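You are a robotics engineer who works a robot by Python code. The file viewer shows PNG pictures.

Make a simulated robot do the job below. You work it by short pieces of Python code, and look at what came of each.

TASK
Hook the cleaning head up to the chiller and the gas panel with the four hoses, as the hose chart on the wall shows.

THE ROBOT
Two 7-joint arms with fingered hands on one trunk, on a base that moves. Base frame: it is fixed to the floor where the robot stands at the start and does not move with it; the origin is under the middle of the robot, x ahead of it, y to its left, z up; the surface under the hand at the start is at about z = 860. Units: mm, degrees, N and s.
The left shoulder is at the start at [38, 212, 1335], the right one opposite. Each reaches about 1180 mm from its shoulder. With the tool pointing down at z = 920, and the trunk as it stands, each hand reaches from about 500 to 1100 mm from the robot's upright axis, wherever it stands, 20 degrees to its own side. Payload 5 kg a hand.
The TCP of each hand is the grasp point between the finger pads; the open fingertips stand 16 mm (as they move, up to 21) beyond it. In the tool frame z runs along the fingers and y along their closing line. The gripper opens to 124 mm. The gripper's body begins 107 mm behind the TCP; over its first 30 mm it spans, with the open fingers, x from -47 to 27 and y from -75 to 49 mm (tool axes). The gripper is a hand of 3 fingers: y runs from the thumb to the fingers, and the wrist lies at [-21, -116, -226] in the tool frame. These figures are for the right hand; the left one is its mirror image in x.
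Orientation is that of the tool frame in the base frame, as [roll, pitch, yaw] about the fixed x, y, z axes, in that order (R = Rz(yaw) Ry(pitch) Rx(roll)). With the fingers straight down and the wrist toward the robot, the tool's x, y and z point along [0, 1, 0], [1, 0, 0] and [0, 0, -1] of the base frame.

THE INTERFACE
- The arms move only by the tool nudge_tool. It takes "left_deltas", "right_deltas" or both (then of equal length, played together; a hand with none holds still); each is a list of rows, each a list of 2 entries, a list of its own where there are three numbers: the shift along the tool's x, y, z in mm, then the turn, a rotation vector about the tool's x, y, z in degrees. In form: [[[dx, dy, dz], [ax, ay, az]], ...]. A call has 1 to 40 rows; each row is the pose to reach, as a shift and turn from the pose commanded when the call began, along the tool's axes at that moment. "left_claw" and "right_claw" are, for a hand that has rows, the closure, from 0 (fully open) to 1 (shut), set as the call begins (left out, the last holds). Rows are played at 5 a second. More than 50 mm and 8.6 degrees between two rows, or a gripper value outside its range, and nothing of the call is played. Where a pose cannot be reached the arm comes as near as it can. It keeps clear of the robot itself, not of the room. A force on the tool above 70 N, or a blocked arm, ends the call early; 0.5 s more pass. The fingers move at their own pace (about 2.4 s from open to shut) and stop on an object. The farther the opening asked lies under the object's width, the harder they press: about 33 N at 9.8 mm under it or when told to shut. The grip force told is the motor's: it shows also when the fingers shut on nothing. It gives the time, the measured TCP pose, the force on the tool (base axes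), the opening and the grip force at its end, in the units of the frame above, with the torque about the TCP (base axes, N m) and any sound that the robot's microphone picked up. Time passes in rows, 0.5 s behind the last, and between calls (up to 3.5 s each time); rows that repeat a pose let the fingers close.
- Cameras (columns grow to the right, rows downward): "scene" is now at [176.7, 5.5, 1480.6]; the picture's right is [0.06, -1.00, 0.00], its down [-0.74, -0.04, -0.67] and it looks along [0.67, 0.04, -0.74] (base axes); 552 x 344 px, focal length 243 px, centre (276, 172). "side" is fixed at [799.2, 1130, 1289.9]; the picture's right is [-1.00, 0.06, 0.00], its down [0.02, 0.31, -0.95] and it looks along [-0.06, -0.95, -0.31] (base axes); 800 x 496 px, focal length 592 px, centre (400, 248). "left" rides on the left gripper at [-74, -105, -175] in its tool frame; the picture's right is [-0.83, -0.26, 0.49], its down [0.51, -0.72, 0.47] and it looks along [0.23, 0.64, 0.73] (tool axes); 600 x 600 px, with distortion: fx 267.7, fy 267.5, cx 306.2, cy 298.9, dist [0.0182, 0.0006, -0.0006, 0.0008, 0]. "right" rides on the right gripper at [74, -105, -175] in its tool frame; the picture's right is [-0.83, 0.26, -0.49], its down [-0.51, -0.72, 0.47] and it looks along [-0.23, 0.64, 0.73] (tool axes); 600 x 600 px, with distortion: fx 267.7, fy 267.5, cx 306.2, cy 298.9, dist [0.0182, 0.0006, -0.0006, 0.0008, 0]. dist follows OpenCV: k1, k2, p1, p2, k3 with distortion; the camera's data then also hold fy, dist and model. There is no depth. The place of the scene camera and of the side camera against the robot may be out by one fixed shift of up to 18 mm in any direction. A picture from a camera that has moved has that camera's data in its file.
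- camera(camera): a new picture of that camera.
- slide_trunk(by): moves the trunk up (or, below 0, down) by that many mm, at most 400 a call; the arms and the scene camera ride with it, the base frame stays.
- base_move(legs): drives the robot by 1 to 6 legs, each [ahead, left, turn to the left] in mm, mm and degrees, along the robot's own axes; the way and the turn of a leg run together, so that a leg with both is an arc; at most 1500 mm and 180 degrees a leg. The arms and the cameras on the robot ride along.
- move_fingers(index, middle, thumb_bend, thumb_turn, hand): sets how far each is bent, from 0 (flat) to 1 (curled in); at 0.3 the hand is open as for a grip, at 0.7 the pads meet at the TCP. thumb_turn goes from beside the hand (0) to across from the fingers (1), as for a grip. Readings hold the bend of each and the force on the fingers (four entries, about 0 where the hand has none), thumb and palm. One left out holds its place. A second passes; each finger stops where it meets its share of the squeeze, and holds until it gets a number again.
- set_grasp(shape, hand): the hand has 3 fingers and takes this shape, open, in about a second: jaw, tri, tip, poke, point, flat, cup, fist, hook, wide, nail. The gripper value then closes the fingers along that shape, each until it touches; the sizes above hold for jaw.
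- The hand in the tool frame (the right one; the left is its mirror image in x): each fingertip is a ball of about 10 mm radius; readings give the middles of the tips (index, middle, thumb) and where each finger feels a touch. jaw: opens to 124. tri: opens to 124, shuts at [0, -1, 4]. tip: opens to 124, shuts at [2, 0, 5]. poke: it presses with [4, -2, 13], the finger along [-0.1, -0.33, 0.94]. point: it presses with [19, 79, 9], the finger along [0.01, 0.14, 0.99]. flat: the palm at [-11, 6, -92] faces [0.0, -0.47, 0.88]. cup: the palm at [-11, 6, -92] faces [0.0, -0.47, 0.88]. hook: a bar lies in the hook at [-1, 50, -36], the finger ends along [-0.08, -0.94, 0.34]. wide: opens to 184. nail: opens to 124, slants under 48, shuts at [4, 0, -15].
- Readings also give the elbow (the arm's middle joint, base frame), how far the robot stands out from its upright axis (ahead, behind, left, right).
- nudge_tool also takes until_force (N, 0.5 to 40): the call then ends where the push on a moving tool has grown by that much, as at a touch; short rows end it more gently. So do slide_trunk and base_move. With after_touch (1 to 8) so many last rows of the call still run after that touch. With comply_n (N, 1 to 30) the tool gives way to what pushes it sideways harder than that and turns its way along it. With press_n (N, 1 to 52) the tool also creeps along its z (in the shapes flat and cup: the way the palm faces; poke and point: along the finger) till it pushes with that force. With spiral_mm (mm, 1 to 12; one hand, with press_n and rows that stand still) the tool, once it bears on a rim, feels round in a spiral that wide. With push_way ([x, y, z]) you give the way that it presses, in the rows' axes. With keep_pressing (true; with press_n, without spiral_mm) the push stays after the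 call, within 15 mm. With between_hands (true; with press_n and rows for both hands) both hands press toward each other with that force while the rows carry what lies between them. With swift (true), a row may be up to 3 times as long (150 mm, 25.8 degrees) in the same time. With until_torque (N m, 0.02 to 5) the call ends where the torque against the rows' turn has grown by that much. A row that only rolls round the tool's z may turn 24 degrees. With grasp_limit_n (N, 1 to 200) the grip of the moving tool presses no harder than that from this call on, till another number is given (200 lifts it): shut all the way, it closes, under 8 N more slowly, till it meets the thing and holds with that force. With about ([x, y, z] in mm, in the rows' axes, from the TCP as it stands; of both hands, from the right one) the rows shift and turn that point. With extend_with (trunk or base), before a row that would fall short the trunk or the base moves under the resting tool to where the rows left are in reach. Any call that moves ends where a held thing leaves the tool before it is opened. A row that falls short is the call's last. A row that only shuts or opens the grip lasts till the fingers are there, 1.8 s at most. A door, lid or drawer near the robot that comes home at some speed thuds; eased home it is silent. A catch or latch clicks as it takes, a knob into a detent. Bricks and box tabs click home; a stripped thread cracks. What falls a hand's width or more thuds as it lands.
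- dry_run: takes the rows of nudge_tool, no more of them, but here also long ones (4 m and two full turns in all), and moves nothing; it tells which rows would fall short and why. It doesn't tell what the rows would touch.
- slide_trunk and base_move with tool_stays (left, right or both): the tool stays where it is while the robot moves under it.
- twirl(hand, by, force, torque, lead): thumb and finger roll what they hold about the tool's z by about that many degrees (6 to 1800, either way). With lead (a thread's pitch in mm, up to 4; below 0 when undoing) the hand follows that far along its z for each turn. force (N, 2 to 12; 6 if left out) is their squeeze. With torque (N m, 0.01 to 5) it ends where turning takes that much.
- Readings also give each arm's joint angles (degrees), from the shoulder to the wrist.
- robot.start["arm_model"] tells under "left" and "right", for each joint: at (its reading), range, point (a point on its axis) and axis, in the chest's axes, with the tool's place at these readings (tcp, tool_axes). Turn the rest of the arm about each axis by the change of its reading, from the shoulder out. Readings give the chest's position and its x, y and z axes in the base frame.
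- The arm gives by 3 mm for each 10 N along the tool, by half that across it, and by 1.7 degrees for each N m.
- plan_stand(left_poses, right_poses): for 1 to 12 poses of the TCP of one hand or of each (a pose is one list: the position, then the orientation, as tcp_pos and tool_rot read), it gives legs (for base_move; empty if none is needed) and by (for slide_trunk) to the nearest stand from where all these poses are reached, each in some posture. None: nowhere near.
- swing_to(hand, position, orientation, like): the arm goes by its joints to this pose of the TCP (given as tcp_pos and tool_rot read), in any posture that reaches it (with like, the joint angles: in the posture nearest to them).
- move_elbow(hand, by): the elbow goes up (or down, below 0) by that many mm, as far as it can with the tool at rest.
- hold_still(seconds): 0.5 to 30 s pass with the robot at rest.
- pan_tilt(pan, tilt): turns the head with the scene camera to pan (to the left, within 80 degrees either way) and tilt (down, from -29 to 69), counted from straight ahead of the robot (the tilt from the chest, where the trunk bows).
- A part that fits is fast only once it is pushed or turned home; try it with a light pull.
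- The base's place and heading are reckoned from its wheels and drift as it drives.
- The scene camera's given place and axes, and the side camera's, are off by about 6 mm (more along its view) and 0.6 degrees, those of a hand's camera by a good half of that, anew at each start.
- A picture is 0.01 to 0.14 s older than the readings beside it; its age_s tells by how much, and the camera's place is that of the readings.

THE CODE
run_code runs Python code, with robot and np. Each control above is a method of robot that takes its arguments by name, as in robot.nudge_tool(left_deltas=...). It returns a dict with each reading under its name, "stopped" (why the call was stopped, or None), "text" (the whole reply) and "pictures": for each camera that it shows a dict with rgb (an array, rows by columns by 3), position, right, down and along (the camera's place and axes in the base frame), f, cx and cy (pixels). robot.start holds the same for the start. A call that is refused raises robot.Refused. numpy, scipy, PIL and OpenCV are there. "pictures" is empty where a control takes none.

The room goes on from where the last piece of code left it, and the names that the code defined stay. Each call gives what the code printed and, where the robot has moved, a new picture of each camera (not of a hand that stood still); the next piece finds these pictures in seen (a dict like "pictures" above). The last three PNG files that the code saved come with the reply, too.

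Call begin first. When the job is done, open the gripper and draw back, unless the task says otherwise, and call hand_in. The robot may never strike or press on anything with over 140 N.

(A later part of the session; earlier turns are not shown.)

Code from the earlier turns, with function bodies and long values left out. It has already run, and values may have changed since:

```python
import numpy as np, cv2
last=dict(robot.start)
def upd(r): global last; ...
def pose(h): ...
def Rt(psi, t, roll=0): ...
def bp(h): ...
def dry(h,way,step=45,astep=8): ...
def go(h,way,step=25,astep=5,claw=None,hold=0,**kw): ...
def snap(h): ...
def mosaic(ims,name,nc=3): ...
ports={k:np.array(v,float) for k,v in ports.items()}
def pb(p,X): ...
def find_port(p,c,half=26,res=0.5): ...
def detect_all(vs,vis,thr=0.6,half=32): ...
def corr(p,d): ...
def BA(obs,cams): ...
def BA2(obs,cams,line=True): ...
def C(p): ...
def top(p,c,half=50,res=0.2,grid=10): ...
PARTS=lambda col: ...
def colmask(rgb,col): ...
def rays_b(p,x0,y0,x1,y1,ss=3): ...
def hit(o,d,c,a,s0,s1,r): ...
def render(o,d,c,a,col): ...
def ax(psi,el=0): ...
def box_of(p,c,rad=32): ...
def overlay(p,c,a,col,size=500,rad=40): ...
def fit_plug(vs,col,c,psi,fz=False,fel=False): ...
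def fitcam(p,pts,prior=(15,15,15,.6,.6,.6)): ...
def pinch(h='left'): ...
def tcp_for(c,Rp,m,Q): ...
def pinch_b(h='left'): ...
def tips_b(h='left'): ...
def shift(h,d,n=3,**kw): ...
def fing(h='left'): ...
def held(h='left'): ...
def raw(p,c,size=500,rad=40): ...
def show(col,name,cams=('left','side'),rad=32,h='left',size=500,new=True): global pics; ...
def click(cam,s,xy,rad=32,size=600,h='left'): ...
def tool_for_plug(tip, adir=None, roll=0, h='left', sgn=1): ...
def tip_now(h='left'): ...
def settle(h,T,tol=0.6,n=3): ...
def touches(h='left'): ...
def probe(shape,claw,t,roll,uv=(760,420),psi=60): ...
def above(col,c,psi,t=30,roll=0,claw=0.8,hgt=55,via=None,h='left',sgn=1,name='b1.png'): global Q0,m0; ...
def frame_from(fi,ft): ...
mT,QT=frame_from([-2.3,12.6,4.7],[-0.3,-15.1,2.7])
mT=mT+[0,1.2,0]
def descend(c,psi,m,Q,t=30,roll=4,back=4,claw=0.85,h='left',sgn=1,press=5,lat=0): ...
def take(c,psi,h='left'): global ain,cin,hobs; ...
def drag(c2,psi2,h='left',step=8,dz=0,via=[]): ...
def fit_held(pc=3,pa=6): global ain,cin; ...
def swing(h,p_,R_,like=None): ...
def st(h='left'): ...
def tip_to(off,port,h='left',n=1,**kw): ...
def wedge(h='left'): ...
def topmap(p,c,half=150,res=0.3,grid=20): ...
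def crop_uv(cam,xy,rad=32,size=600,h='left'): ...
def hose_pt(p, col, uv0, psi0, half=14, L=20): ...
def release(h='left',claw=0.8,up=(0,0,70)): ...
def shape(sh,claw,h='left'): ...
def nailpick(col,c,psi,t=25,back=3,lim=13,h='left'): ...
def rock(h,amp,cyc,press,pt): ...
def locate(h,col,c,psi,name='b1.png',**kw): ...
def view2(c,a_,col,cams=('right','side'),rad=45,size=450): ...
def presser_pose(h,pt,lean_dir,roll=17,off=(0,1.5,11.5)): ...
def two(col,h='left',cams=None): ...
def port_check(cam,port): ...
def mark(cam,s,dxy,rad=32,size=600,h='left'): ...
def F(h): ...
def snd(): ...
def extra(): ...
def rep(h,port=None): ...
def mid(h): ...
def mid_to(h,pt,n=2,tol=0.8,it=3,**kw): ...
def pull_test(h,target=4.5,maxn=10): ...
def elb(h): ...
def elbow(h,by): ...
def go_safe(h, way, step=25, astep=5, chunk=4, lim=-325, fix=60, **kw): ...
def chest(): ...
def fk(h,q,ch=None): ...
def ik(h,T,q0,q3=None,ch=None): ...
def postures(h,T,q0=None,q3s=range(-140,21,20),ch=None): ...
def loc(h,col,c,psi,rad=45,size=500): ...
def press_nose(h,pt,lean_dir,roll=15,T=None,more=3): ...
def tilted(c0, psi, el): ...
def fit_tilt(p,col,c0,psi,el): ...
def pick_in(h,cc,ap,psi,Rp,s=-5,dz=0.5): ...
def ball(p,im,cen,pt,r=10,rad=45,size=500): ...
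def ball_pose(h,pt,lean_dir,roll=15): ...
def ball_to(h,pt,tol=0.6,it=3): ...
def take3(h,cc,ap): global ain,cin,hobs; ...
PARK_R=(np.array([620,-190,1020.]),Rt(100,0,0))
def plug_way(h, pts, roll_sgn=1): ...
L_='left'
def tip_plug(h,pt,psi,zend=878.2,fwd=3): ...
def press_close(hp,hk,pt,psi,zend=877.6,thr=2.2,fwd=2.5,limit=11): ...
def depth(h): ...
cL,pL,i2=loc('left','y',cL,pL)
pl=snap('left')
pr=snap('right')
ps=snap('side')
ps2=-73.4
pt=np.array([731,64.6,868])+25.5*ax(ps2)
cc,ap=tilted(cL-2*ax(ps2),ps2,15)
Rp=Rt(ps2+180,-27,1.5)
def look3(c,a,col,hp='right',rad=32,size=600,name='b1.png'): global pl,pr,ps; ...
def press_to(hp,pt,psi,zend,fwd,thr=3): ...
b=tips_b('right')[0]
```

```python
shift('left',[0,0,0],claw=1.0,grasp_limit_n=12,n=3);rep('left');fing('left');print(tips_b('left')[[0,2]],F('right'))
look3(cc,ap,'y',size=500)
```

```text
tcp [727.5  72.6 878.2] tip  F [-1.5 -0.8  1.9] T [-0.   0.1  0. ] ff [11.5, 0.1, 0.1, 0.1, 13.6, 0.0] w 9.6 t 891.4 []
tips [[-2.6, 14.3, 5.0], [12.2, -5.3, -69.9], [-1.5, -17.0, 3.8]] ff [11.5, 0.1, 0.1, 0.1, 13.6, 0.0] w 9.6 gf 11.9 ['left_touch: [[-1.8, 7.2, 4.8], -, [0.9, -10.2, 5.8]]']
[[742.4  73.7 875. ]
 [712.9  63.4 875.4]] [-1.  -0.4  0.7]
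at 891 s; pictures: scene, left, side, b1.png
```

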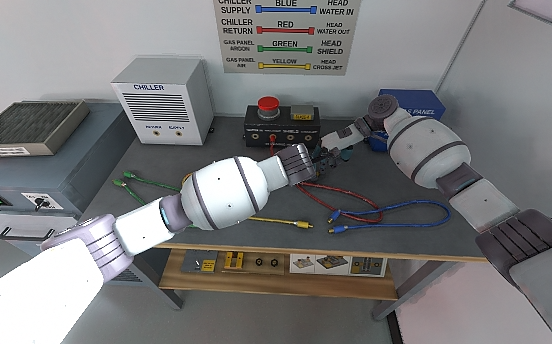

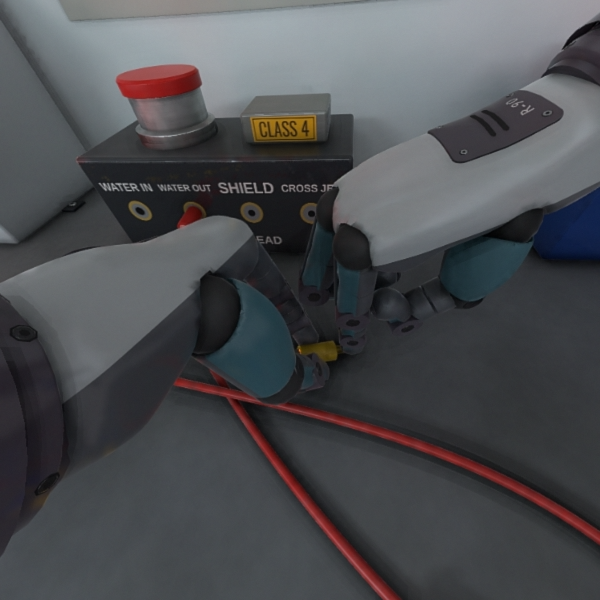

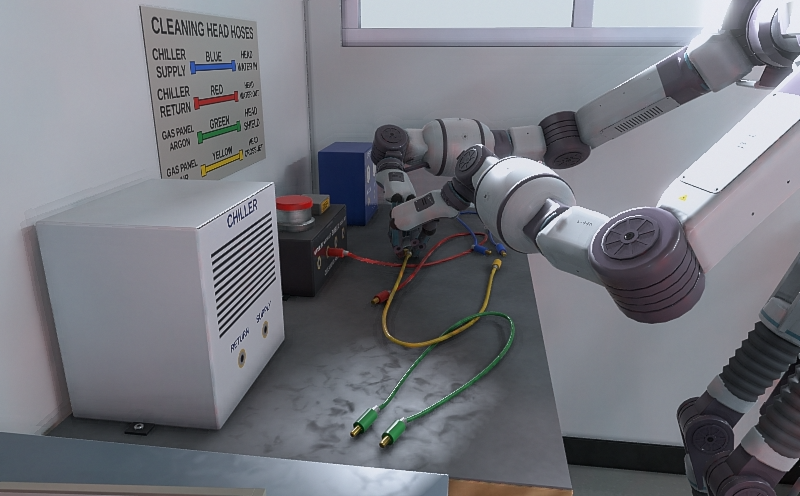

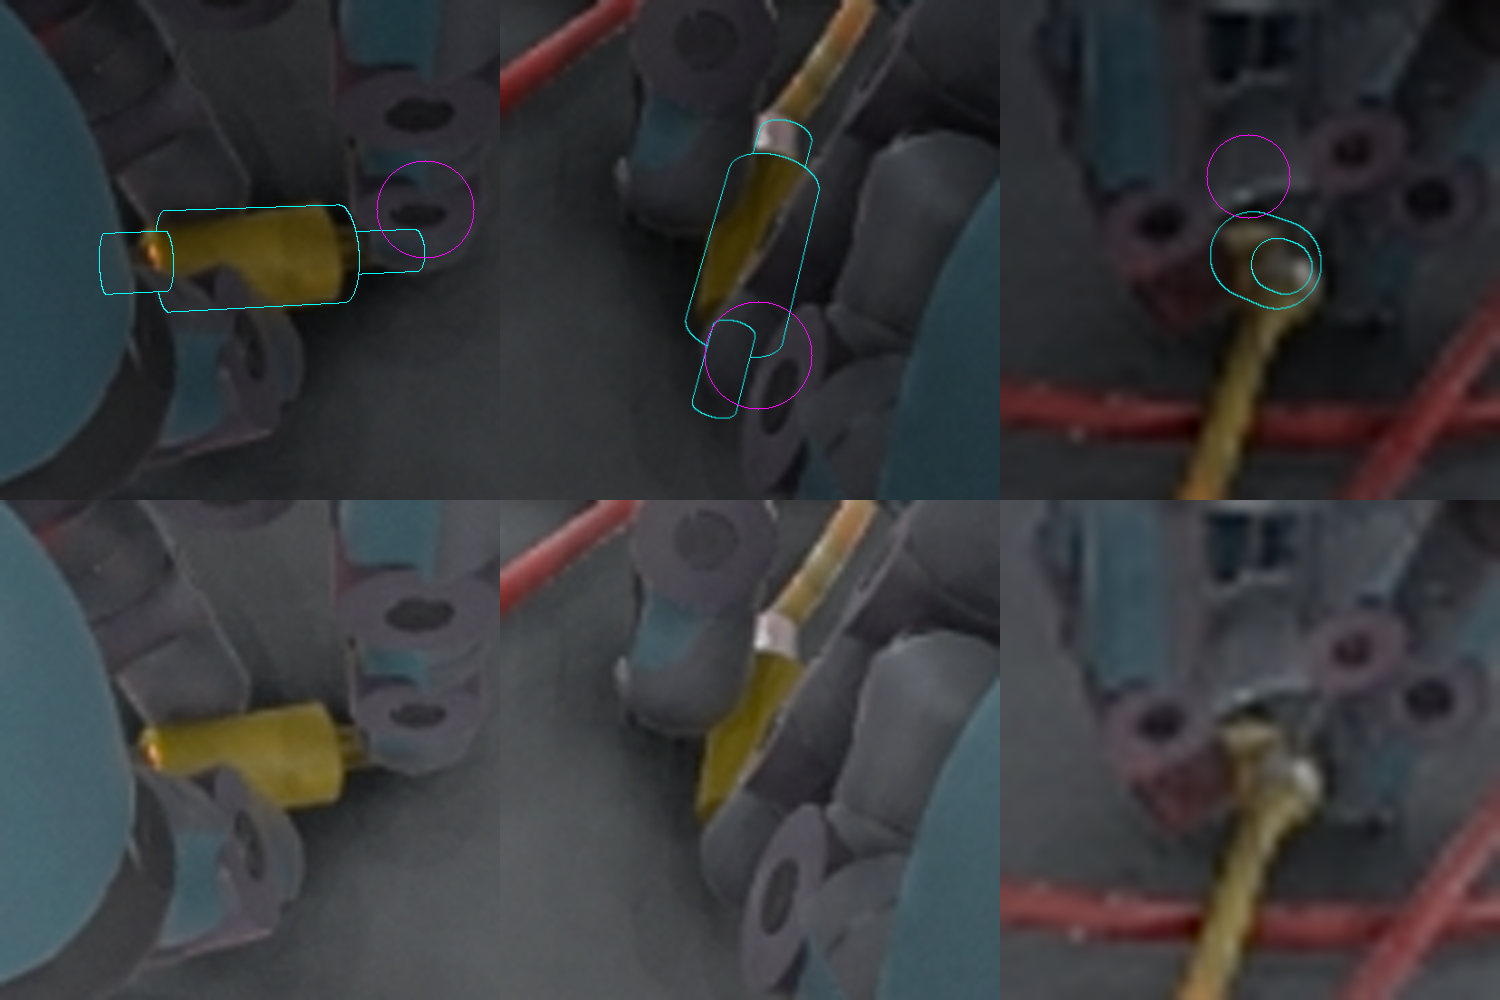

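```python
take3('left',cc-2.3*ax(ps2)+[0,0,1],ax(ps2+1,-14));depth('left')
shift('left',[0,0,0],n=0,grasp_limit_n=5)
shift('right',5*ax(ps2)+[0,0,14],n=0,step=8);shift('right',30*ax(ps2)+[0,0,50],n=0,step=30)
elbow('right',-75)
go_safe('right',[PARK_R],step=40,astep=7,chunk=4,lim=-290,fix=-50)
shift('left',[0,0,10],n=0,step=5,grasp_limit_n=11);fing('left')
v1=snap('left');i1=overlay(v1,*held('left'),'y',600,32)
way=plug_way('left',[([770,50,886],-50,-5,-3),([805,68,896],-25,-3,-8),([835,82,910],-3,0,-12),(ports['cross']-[13,0,0],0,0,-12)],-1)
go('left',way,step=14,astep=5,hold=1);rep('left','cross');fing('left');st('left')
show('y','b1.png',cams=('left','side'),rad=32,h='left',size=600)
```

```text
cin [-5.6  0.   9.1] [-0.755, -0.076, 0.652]
pinch at s=-5.7, axis outward of tip centres by 1.2
right uvz [754.2   1.5 946.5] F [-0.3  0.1 -0.3] w 0.2 gf 0.0 elb [ 380. -193. 1036.] j [62, 17, -15, 66, 78, -105, -80] t 895.3
elbow [ 234.4 -304.1  976.9]
right uvz [ 675.6 -107.4  989.8] F [ 0.9  0.3 -0.2] w 0.2 gf 0.0 elb [ 272. -146.  926.] j [43, 9, 13, 105, 44, -107, -41] t 899.8
right uvz [ 621.5 -189.3 1019.5] F [ 0.4  0.1 -0.3] w 0.2 gf 0.0 elb [ 209. -221.  916.] j [35, 18, 11, 121, 28, -105, -6] t 902.1
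tips [[-3.0, 15.0, 5.1], [11.6, -3.4, -70.1], [1.2, -17.3, 3.6]] ff [5.7, 0.1, 0.0, 0.1, 5.6, 0.0] w 8.8 gf 4.5 ['left_touch: [[-2.4, 6.4, 6.1], -, [1.3, -8.0, 4.4]]']
tcp [816.   82.  916.4] tip [-13.5   0.6  -0.7] F [-0.8  1.   0.5] T [-0.  -0.  -0.1] ff [5.4, 0.0, 0.1, 0.0, 4.7, 0.0] w 10.2 t 907.3 []
tips [[-3.3, 14.3, 5.4], [12.2, -4.3, -68.4], [0.5, -15.3, 2.9]] ff [5.4, 0.0, 0.1, 0.0, 4.7, 0.0] w 10.2 gf 4.6 ['left_touch: [[0.5, 7.6, 5.8], -, [0.0, -7.8, 6.7]]']
left uvz [816.   82.  916.4] F [-0.8  1.   0.5] w 10.2 gf 4.6 elb [ 378.  319. 1006.] j [60, -2, -50, 76, -13, -107, 150] t 907.3
{'left': (265, 299, 365, 399), 'side': (340, 212, 382, 254)}
at 908 s; pictures: scene, right, left, side, b1.png
```

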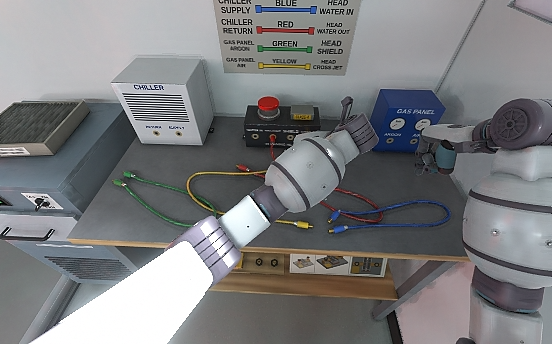

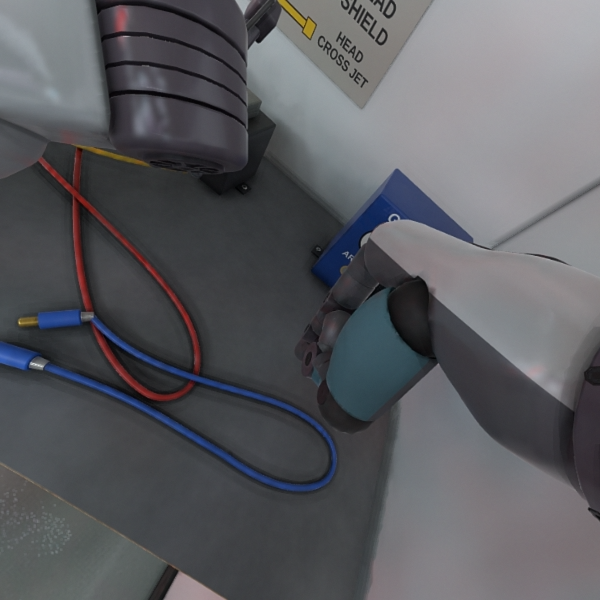

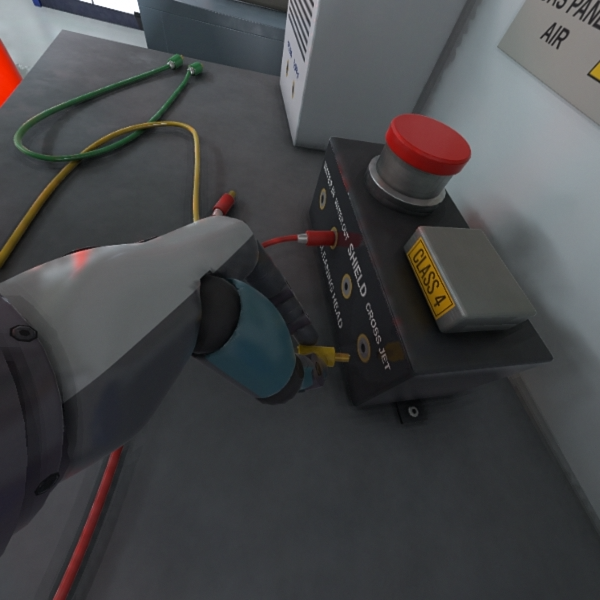

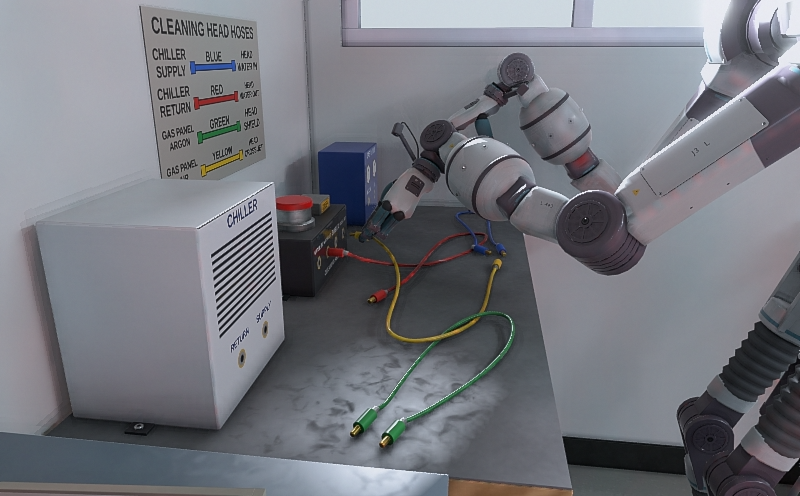

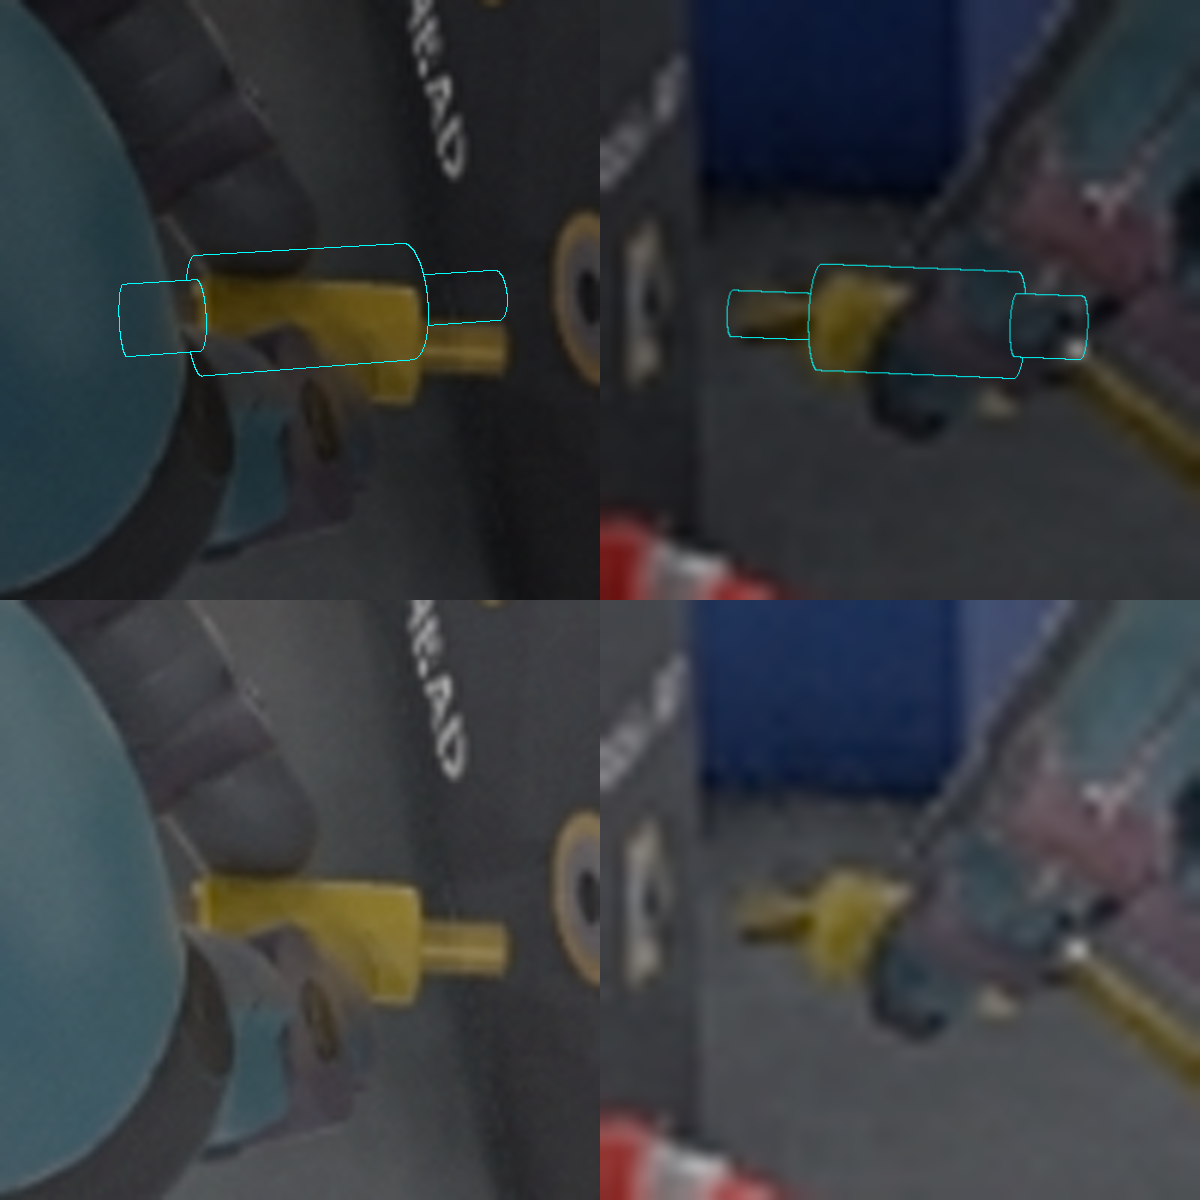

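```python
hobs=[]
mark('left',28.5,(2,55));mark('left',15,(-6,45));mark('left',-12,(-3,20));mark('side',28.5,(5,5));mark('side',15,(-3,6));mark('side',-25,(-5,28))
fit_held(4,10);depth('left');print(tip_now(L_)[0]-ports['cross'],tip_now(L_)[1].round(3).tolist())
T2=tool_for_plug(ports['cross']-[4,0,0],ax(-2,1),-12,'left',-1)
print(dry('left',[T2]).split('\n')[0])
go('left',[T2],step=4,astep=2.5,hold=1);rep('left','cross');fing('left');st('left')
show('y','b1.png',cams=('left','side'),rad=32,h='left',size=600)
```

```text
change [ 3.  -2.2  3.2 -0.5  8.1] res [-0.1  0.   0.8 -0.2 -0.1 -0.   0.5  0.2  0.8  0.4  0.2  0. ] cin [-2.7 -2.2 12.3] ain [-0.734, -0.214, 0.645]
pinch at s=-6.5, axis outward of tip centres by 5.2
[-13.7  -6.4  -3.9] [0.99, -0.136, 0.022]
every row is in reach
STOPPED stopped in row 1 (left hand): the held thing left the tool; the commanded pose is now the measured one
tcp [816.   81.5 916.6] tip [-13.7  -6.8  -3.7] F [ 0.1  0.4 -0.7] T [-0. -0.  0.] ff [0.1, 0.0, 0.0, 0.0, 0.1, 0.0] w 0.0 t 909.8 ['stopped in row 1 (left hand): the held thing left the tool; the commanded pose is now the measured one']
tips [[-4.2, 5.0, 5.5], [13.6, -4.2, -62.0], [0.6, -11.3, 5.2]] ff [0.1, 0.0, 0.0, 0.0, 0.1, 0.0] w 0.0 gf 10.6 []
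left uvz [816.   81.5 916.6] F [ 0.1  0.4 -0.7] w 0.0 gf 10.6 elb [ 378.  319. 1006.] j [60, -2, -50, 76, -13, -107, 150] t 909.8
{'left': (264, 305, 364, 405), 'side': (341, 214, 383, 256)}
at 910 s; pictures: scene, left, side, b1.png
```

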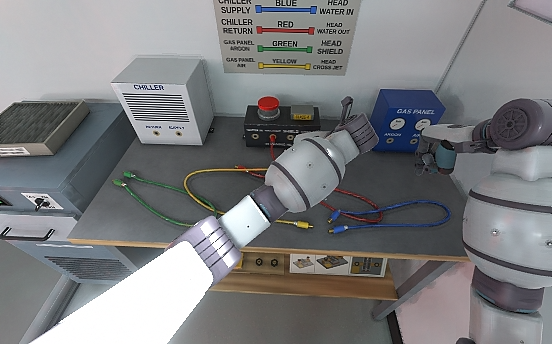

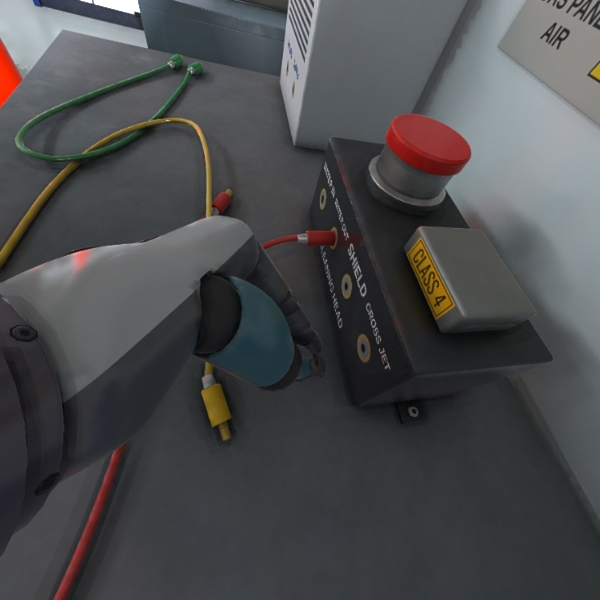

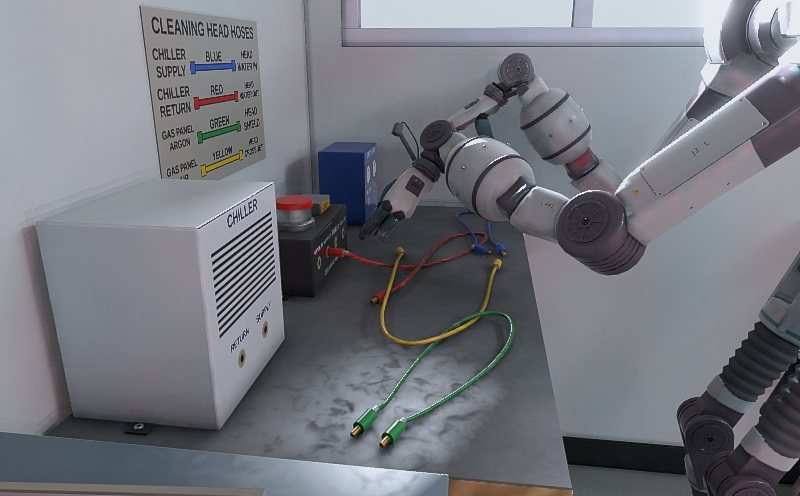

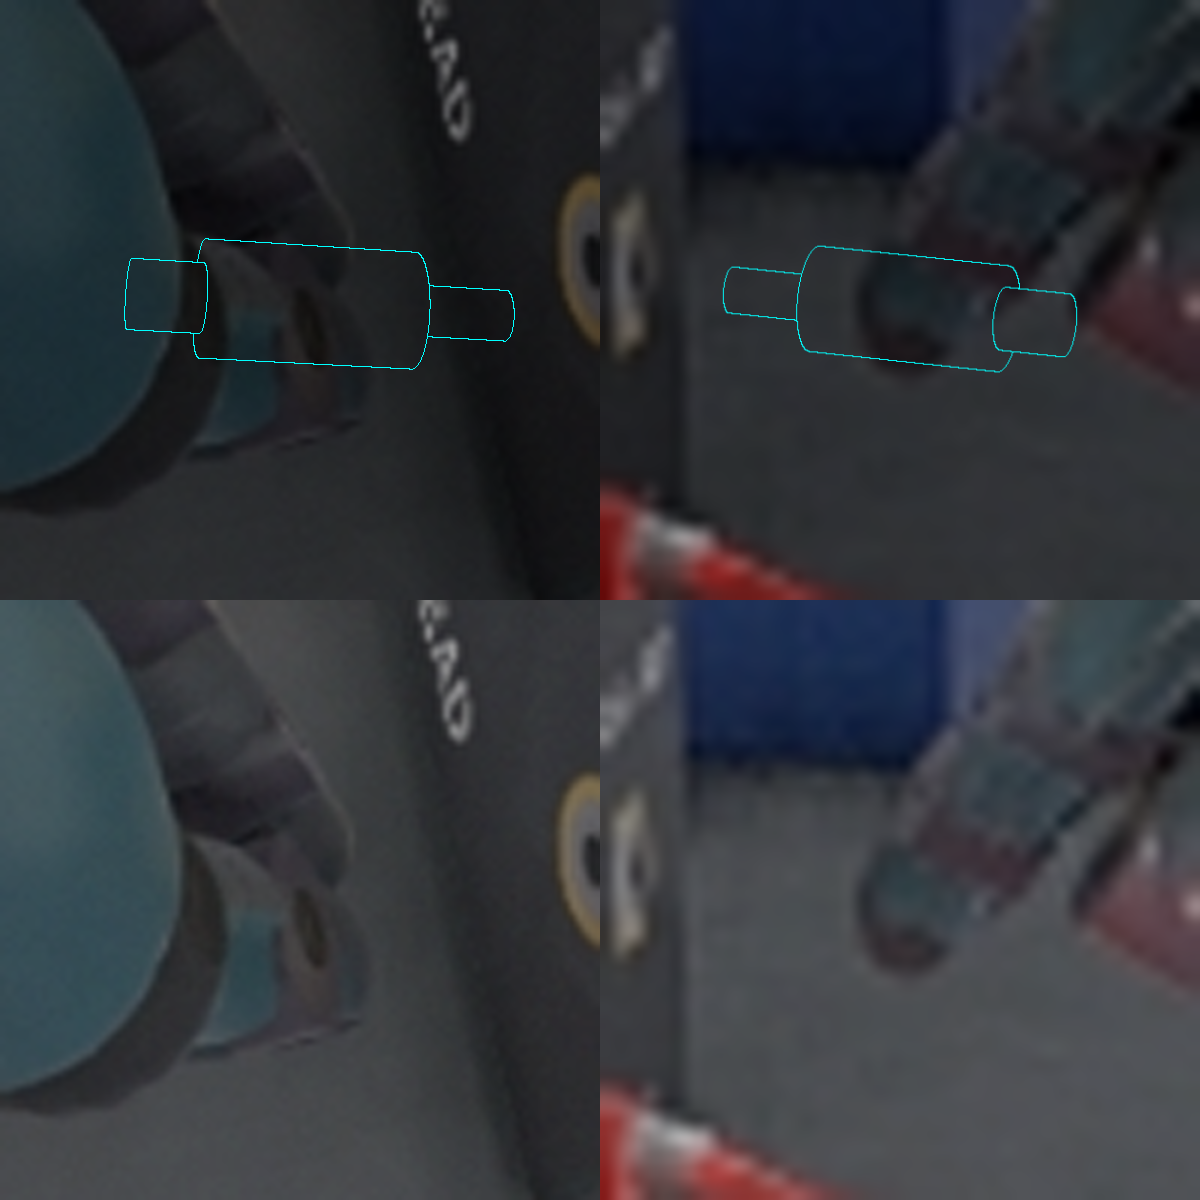

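```python
p_,Rl=bp('left')
c=np.array([745,55,868.]);psi=-72
Tk=tcp_for([*(c-48*ax(psi))[:2],945],Rt(psi+180,-27,1.5),mT,QT)
go('left',[(p_+[-50,0,40],Rl)],step=20,claw=0.86,hold=0,grasp_limit_n=12)
go('left',[Tk],step=20,astep=5,hold=2);elbow('left',60)
def mf(h,**kw):
    r=upd(robot.move_fingers(hand=h,**kw))
    if r['stopped']: print('STOPPED',r['stopped'])
    print(kw,'bend',last[h+'_bend'],'tips',last[h+'_fingertips'],'ff',last[h+'_finger forces'],'w',last[h+'_width'],'gf',last[h+'_gripper_force'],last[h+'_shape'],last['clock'])
print(last['left_bend'],last['left_fingertips'])
for m in (0.7,0.5,0.3,0.2,0.1): mf('left',middle=m)
mf('left',index=0.85,thumb_bend=0.85)
r=upd(robot.hold_still(seconds=1.5));print(last['left_finger forces'],last['left_gripper_force'],last['left_bend'])
mf('left',middle=0.68)
mf('left',middle=0.15)
mf('left',index=0.63,thumb_bend=0.63)
```

```text
left uvz [729.1 103.5 948.4] F [-0.2 -0.5 -0.3] w 17.3 gf 0.1 elb [ 393.  564. 1090.] j [70, 30, -70, 107, 21, -77, 103] t 918.0
[0.63, 0.93, 0.65, 1.0] [[-2.1, 18.3, 4.5], [13.3, -4.8, -56.8], [0.3, -19.1, 4.1]]
{'middle': 0.7} bend [0.63, 0.87, 0.65, 1.0] tips [[-2.1, 18.3, 4.5], [12.7, -2.7, -45.0], [0.3, -19.1, 4.1]] ff [0.1, 0.0, 0.1, 0.0, 0.1, 0.0] w 23.6 gf 0.1 fingers 919.3
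{'middle': 0.5} bend [0.63, 0.79, 0.65, 1.0] tips [[-2.1, 18.3, 4.5], [14.3, 5.9, -27.7], [0.3, -19.1, 4.1]] ff [0.1, 0.0, 0.0, 0.0, 0.0, 0.0] w 23.6 gf 0.1 fingers 920.6
{'middle': 0.3} bend [0.63, 0.71, 0.65, 1.0] tips [[-2.1, 18.3, 4.5], [15.6, 22.0, -14.4], [0.3, -19.1, 4.1]] ff [0.0, 0.0, 0.0, 0.0, 0.0, 0.0] w 23.7 gf 0.0 fingers 921.9
{'middle': 0.2} bend [0.63, 0.52, 0.65, 1.0] tips [[-2.1, 18.3, 4.5], [14.4, 43.4, -3.5], [0.3, -19.1, 4.1]] ff [0.0, 0.0, 0.0, 0.1, 0.0, 0.0] w 23.7 gf 0.1 fingers 923.2
{'middle': 0.1} bend [0.63, 0.31, 0.65, 1.0] tips [[-2.1, 18.3, 4.5], [15.0, 72.4, -1.2], [0.3, -19.1, 4.1]] ff [0.0, 0.1, 0.0, 0.1, 0.0, 0.0] w 23.7 gf 0.1 fingers 924.5
{'index': 0.85, 'thumb_bend': 0.85} bend [0.69, 0.23, 0.77, 1.0] tips [[-9.1, 13.2, 4.2], [15.9, 87.2, -3.8], [-3.9, 0.7, -2.1]] ff [0.1, 0.0, 0.1, 0.0, 0.0, 0.1] w 0.6 gf 0.1 fingers 925.8
[0.0, 0.1, 0.0, 0.1, 0.0, 0.0] 0.0 [0.68, 0.17, 0.79, 1.0]
{'middle': 0.68} bend [0.64, 0.3, 0.8, 1.0] tips [[-10.6, 19.3, 5.2], [18.4, 71.2, 6.2], [-5.0, 8.8, -6.4]] ff [0.0, 0.0, 0.0, 0.0, 0.0, 0.0] w 1.2 gf 0.1 fingers 928.6
{'middle': 0.15} bend [0.62, 0.19, 0.79, 1.0] tips [[-10.6, 20.0, 6.0], [15.3, 95.6, -0.9], [-4.7, 10.9, -5.8]] ff [0.0, 0.0, 0.0, 0.0, 0.0, 0.0] w 1.5 gf 0.1 fingers 929.9
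{'index': 0.63, 'thumb_bend': 0.63} bend [0.63, 0.15, 0.64, 1.0] tips [[-9.2, 20.2, 5.1], [16.3, 102.9, -3.4], [0.0, -20.2, 2.9]] ff [0.1, 0.0, 0.0, 0.1, 0.0, 0.0] w 26.0 gf 0.1 fingers 931.1
at 931 s; pictures: scene, left, side
```

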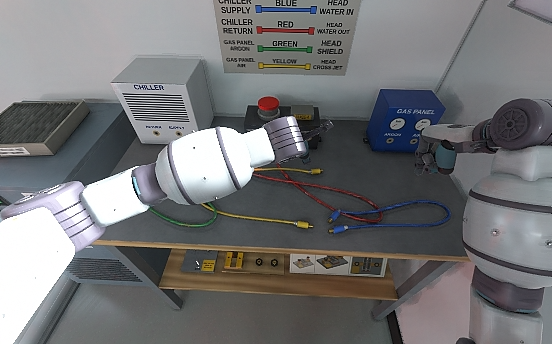

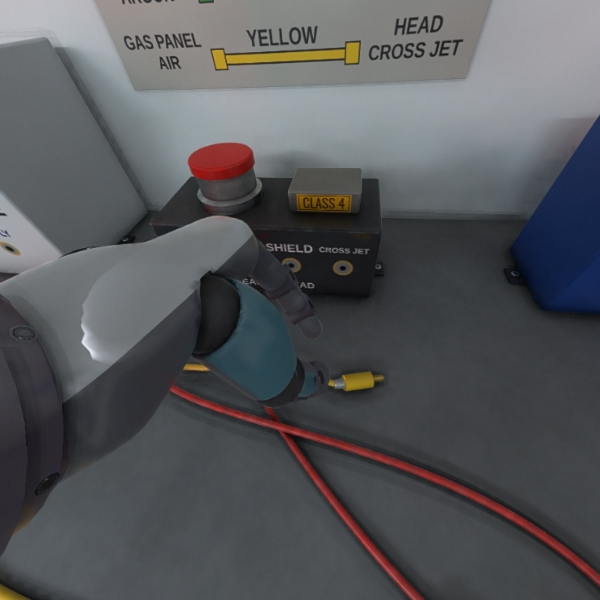

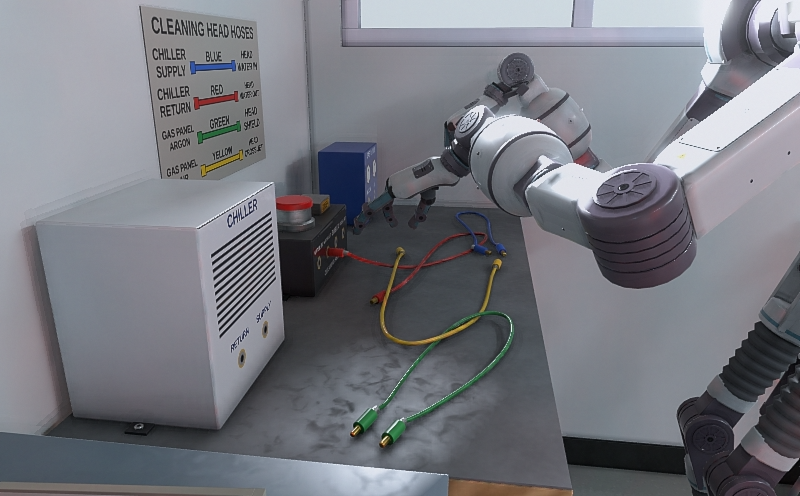

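```python
upd(robot.set_grasp(shape='tip',hand='left'));shift('left',[0,0,0],claw=0.86,n=10);print(last['left_fingertips'],last['left_shape'])
cL,pL,i2=loc('left','y',c,psi)
pt=cL+32*ax(pL)
Tp=ball_pose('right',[pt[0],pt[1],904],pL-4)
for T in [(np.array([790,-150,1080.]),Rt(185,0,-10)),(np.array([800,-170,1090.]),Rt(160,0,0)),(np.array([780,-190,1080.]),Rt(130,0,0))]:
    print(T[0]);postures('right',T,q0=[68,29,-46,66,102,-85,-81],q3s=(-50,-35,-20))
go_safe('right',[(Tp[0]+[0,-40,60],Tp[1])],step=25,astep=6,chunk=3,lim=-295,fix=-40)
go('right',[Tp],step=15,hold=2);st('right')
if elb('right')[1]>-260: elbow('right',60)
cR,pR,i1=loc('right','y',cL,pL);cL,pL,i2=loc('left','y',cL,pL)
pl=snap('left');pr=snap('right');ps=snap('side');ft=tips_b('right')[0]
mosaic([ball(pr,i1,cR,ft),ball(pl,i2,cL,ft),ball(ps,overlay(ps,cL,ax(pL),'y',500,45),cL,ft)],'b1.png',3);print(ft)
```

```text
[[-2.3, 18.2, 5.8], [12.3, -4.1, -56.9], [-0.1, -19.9, 3.4]] tip
left sees [747.1  54.7 868. ] -74.2 0.117
[ 790. -150. 1080.]
[84, 40, -50, 61, 109, -94, -77] err 0.0 elb [ 391. -354. 1207.] wr [ 825. -301. 1282.]
[78, 36, -35, 61, 98, -100, -75] err 0.0 elb [ 397. -327. 1170.] wr [ 825. -301. 1282.]
[74, 29, -20, 61, 86, -108, -75] err 0.0 elb [ 406. -288. 1137.] wr [ 825. -301. 1282.]
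[ 800. -170. 1090.]
[83, 46, -50, 73, 96, -82, -50] err 0.0 elb [ 362. -388. 1211.] wr [ 780. -286. 1316.]
[76, 40, -35, 73, 86, -90, -50] err 0.0 elb [ 370. -359. 1166.] wr [ 780. -286. 1316.]
[71, 33, -20, 73, 74, -98, -52] err 0.0 elb [ 382. -314. 1124.] wr [ 780. -286. 1316.]
[ 780. -190. 1080.]
[77, 54, -50, 88, 82, -68, -15] err 0.0 elb [ 303. -438. 1206.] wr [ 705. -281. 1306.]
[69, 49, -35, 89, 74, -77, -17] err 0.0 elb [ 309. -411. 1154.] wr [ 705. -281. 1306.]
[63, 40, -20, 89, 65, -86, -20] err 0.0 elb [ 322. -364. 1099.] wr [ 705. -281. 1306.]
right uvz [760.6 -17.8 966.1] F [0.7 0.1 0.9] w 0.2 gf 0.0 elb [ 385. -222. 1054.] j [64, 20, -19, 65, 83, -103, -79] t 942.0
right uvz [759.6  26.3 906.3] F [ 0.3  0.7 -0.2] w 0.2 gf 0.1 elb [ 380. -196. 1034.] j [62, 17, -21, 62, 80, -99, -82] t 943.7
right uvz [759.6  26.1 906.6] F [0.7 0.5 0.2] w 0.2 gf 0.0 elb [ 390. -269. 1096.] j [70, 28, -48, 62, 103, -85, -82] t 945.2
right sees [745.8  58.7 868. ] -73.8 0.144
left sees [747.2  54.7 868. ] -74.0 0.122
[754.5  26.5 903.5]
at 945 s; pictures: scene, right, left, side, b1.png
```

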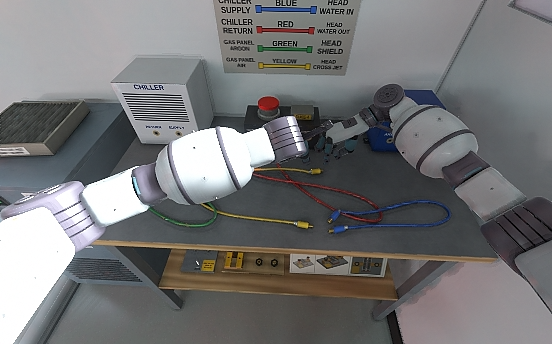

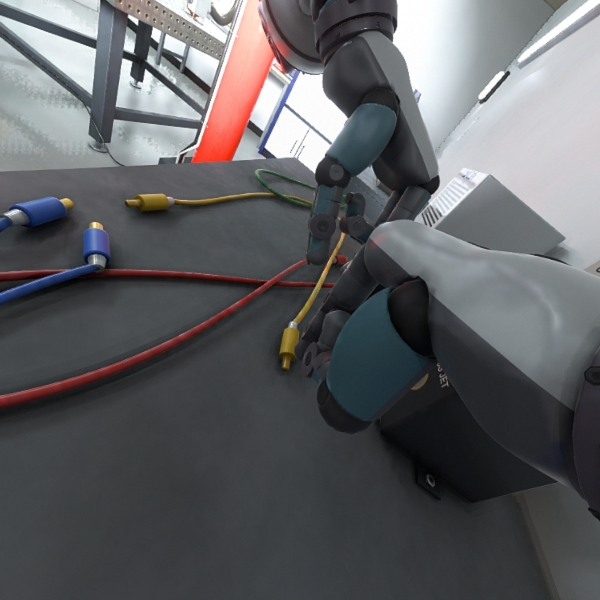

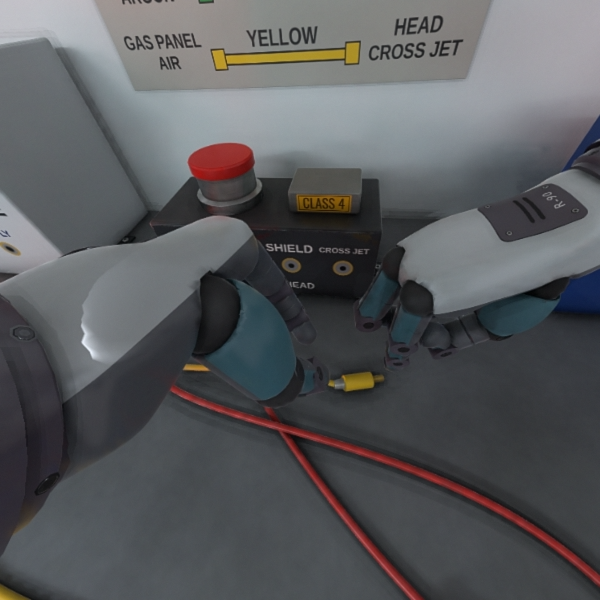

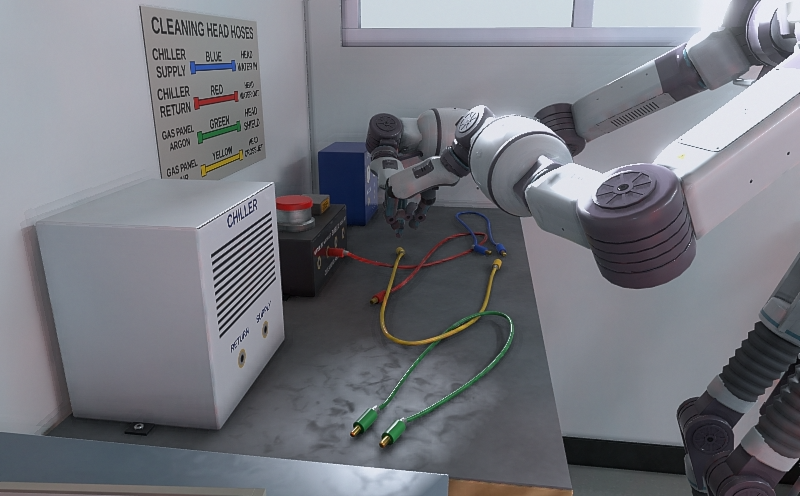

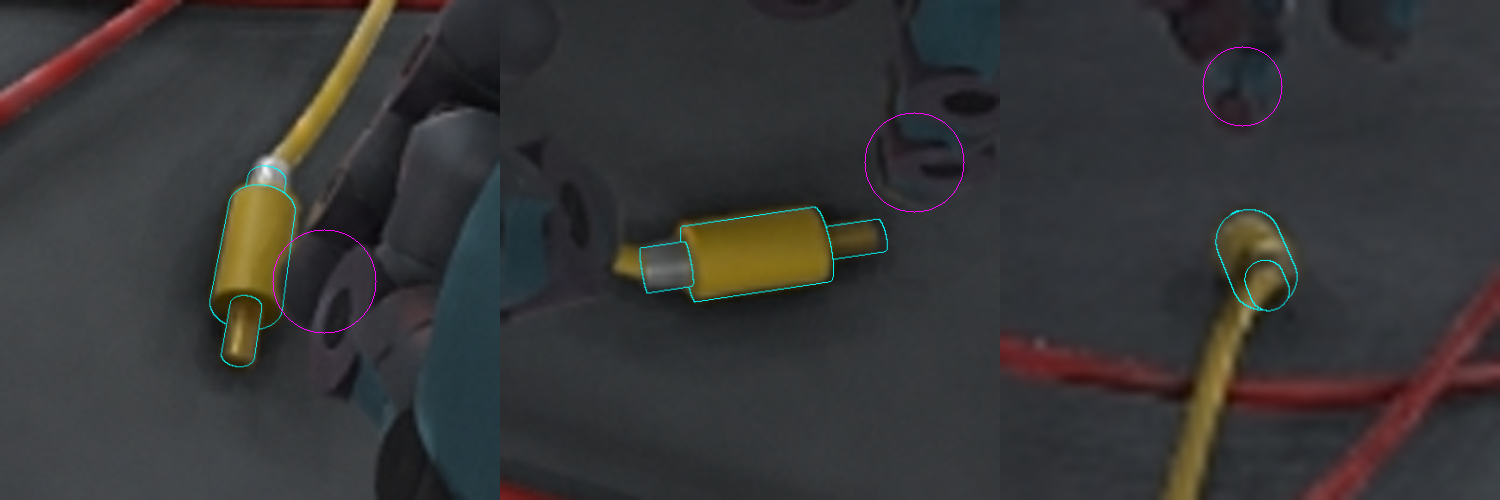

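```python
ps2=-74;pt=np.array([746.1,58.0,868])+26.0*ax(ps2)
cc,ap=tilted(cL-4*ax(ps2),ps2,16);Rp=Rt(ps2+180,-27,1.5)
ball_to('right',[pt[0],pt[1],893],it=1)
T=pick_in('left',cc,ap,ps2,Rp,s=-10.5,dz=-0.3)
ball_to('right',[pt[0],pt[1],884],it=3)
press_to('right',pt,ps2,879.3,2)
look3(cc,ap,'y',size=500);print(mid('left'),F('left'),last['left_finger forces'])
```

```text
ball err [ 2.5 -2.1  0.9]
err [ 1.1 -1.1  0.1] 0.32
err [1.1 0.4 0.5] 0.25
pin [744.1  65.6 874.7] mid [744.6  65.3 873.6] F [0.7 0.1 2.2] [0.0, 0.0, 0.1, 0.0, 1.6, 0.1]
[[762.8  71.  873.6]
 [726.3  59.6 873.6]]
ball err [-0.3  0.8 -0.4]
press None [755.2  30.3 878.7] fwd 3.2 lat 1.1 [-0.7 -0.2  1.4] 1.7 [4.9, 0.5, 3.4]
[744.8  65.1 873.7] [ 1.3 -0.4  0.6] [0.0, 0.1, 0.1, 0.0, 0.8, 0.1]
at 960 s; pictures: scene, right, left, side, b1.png
```

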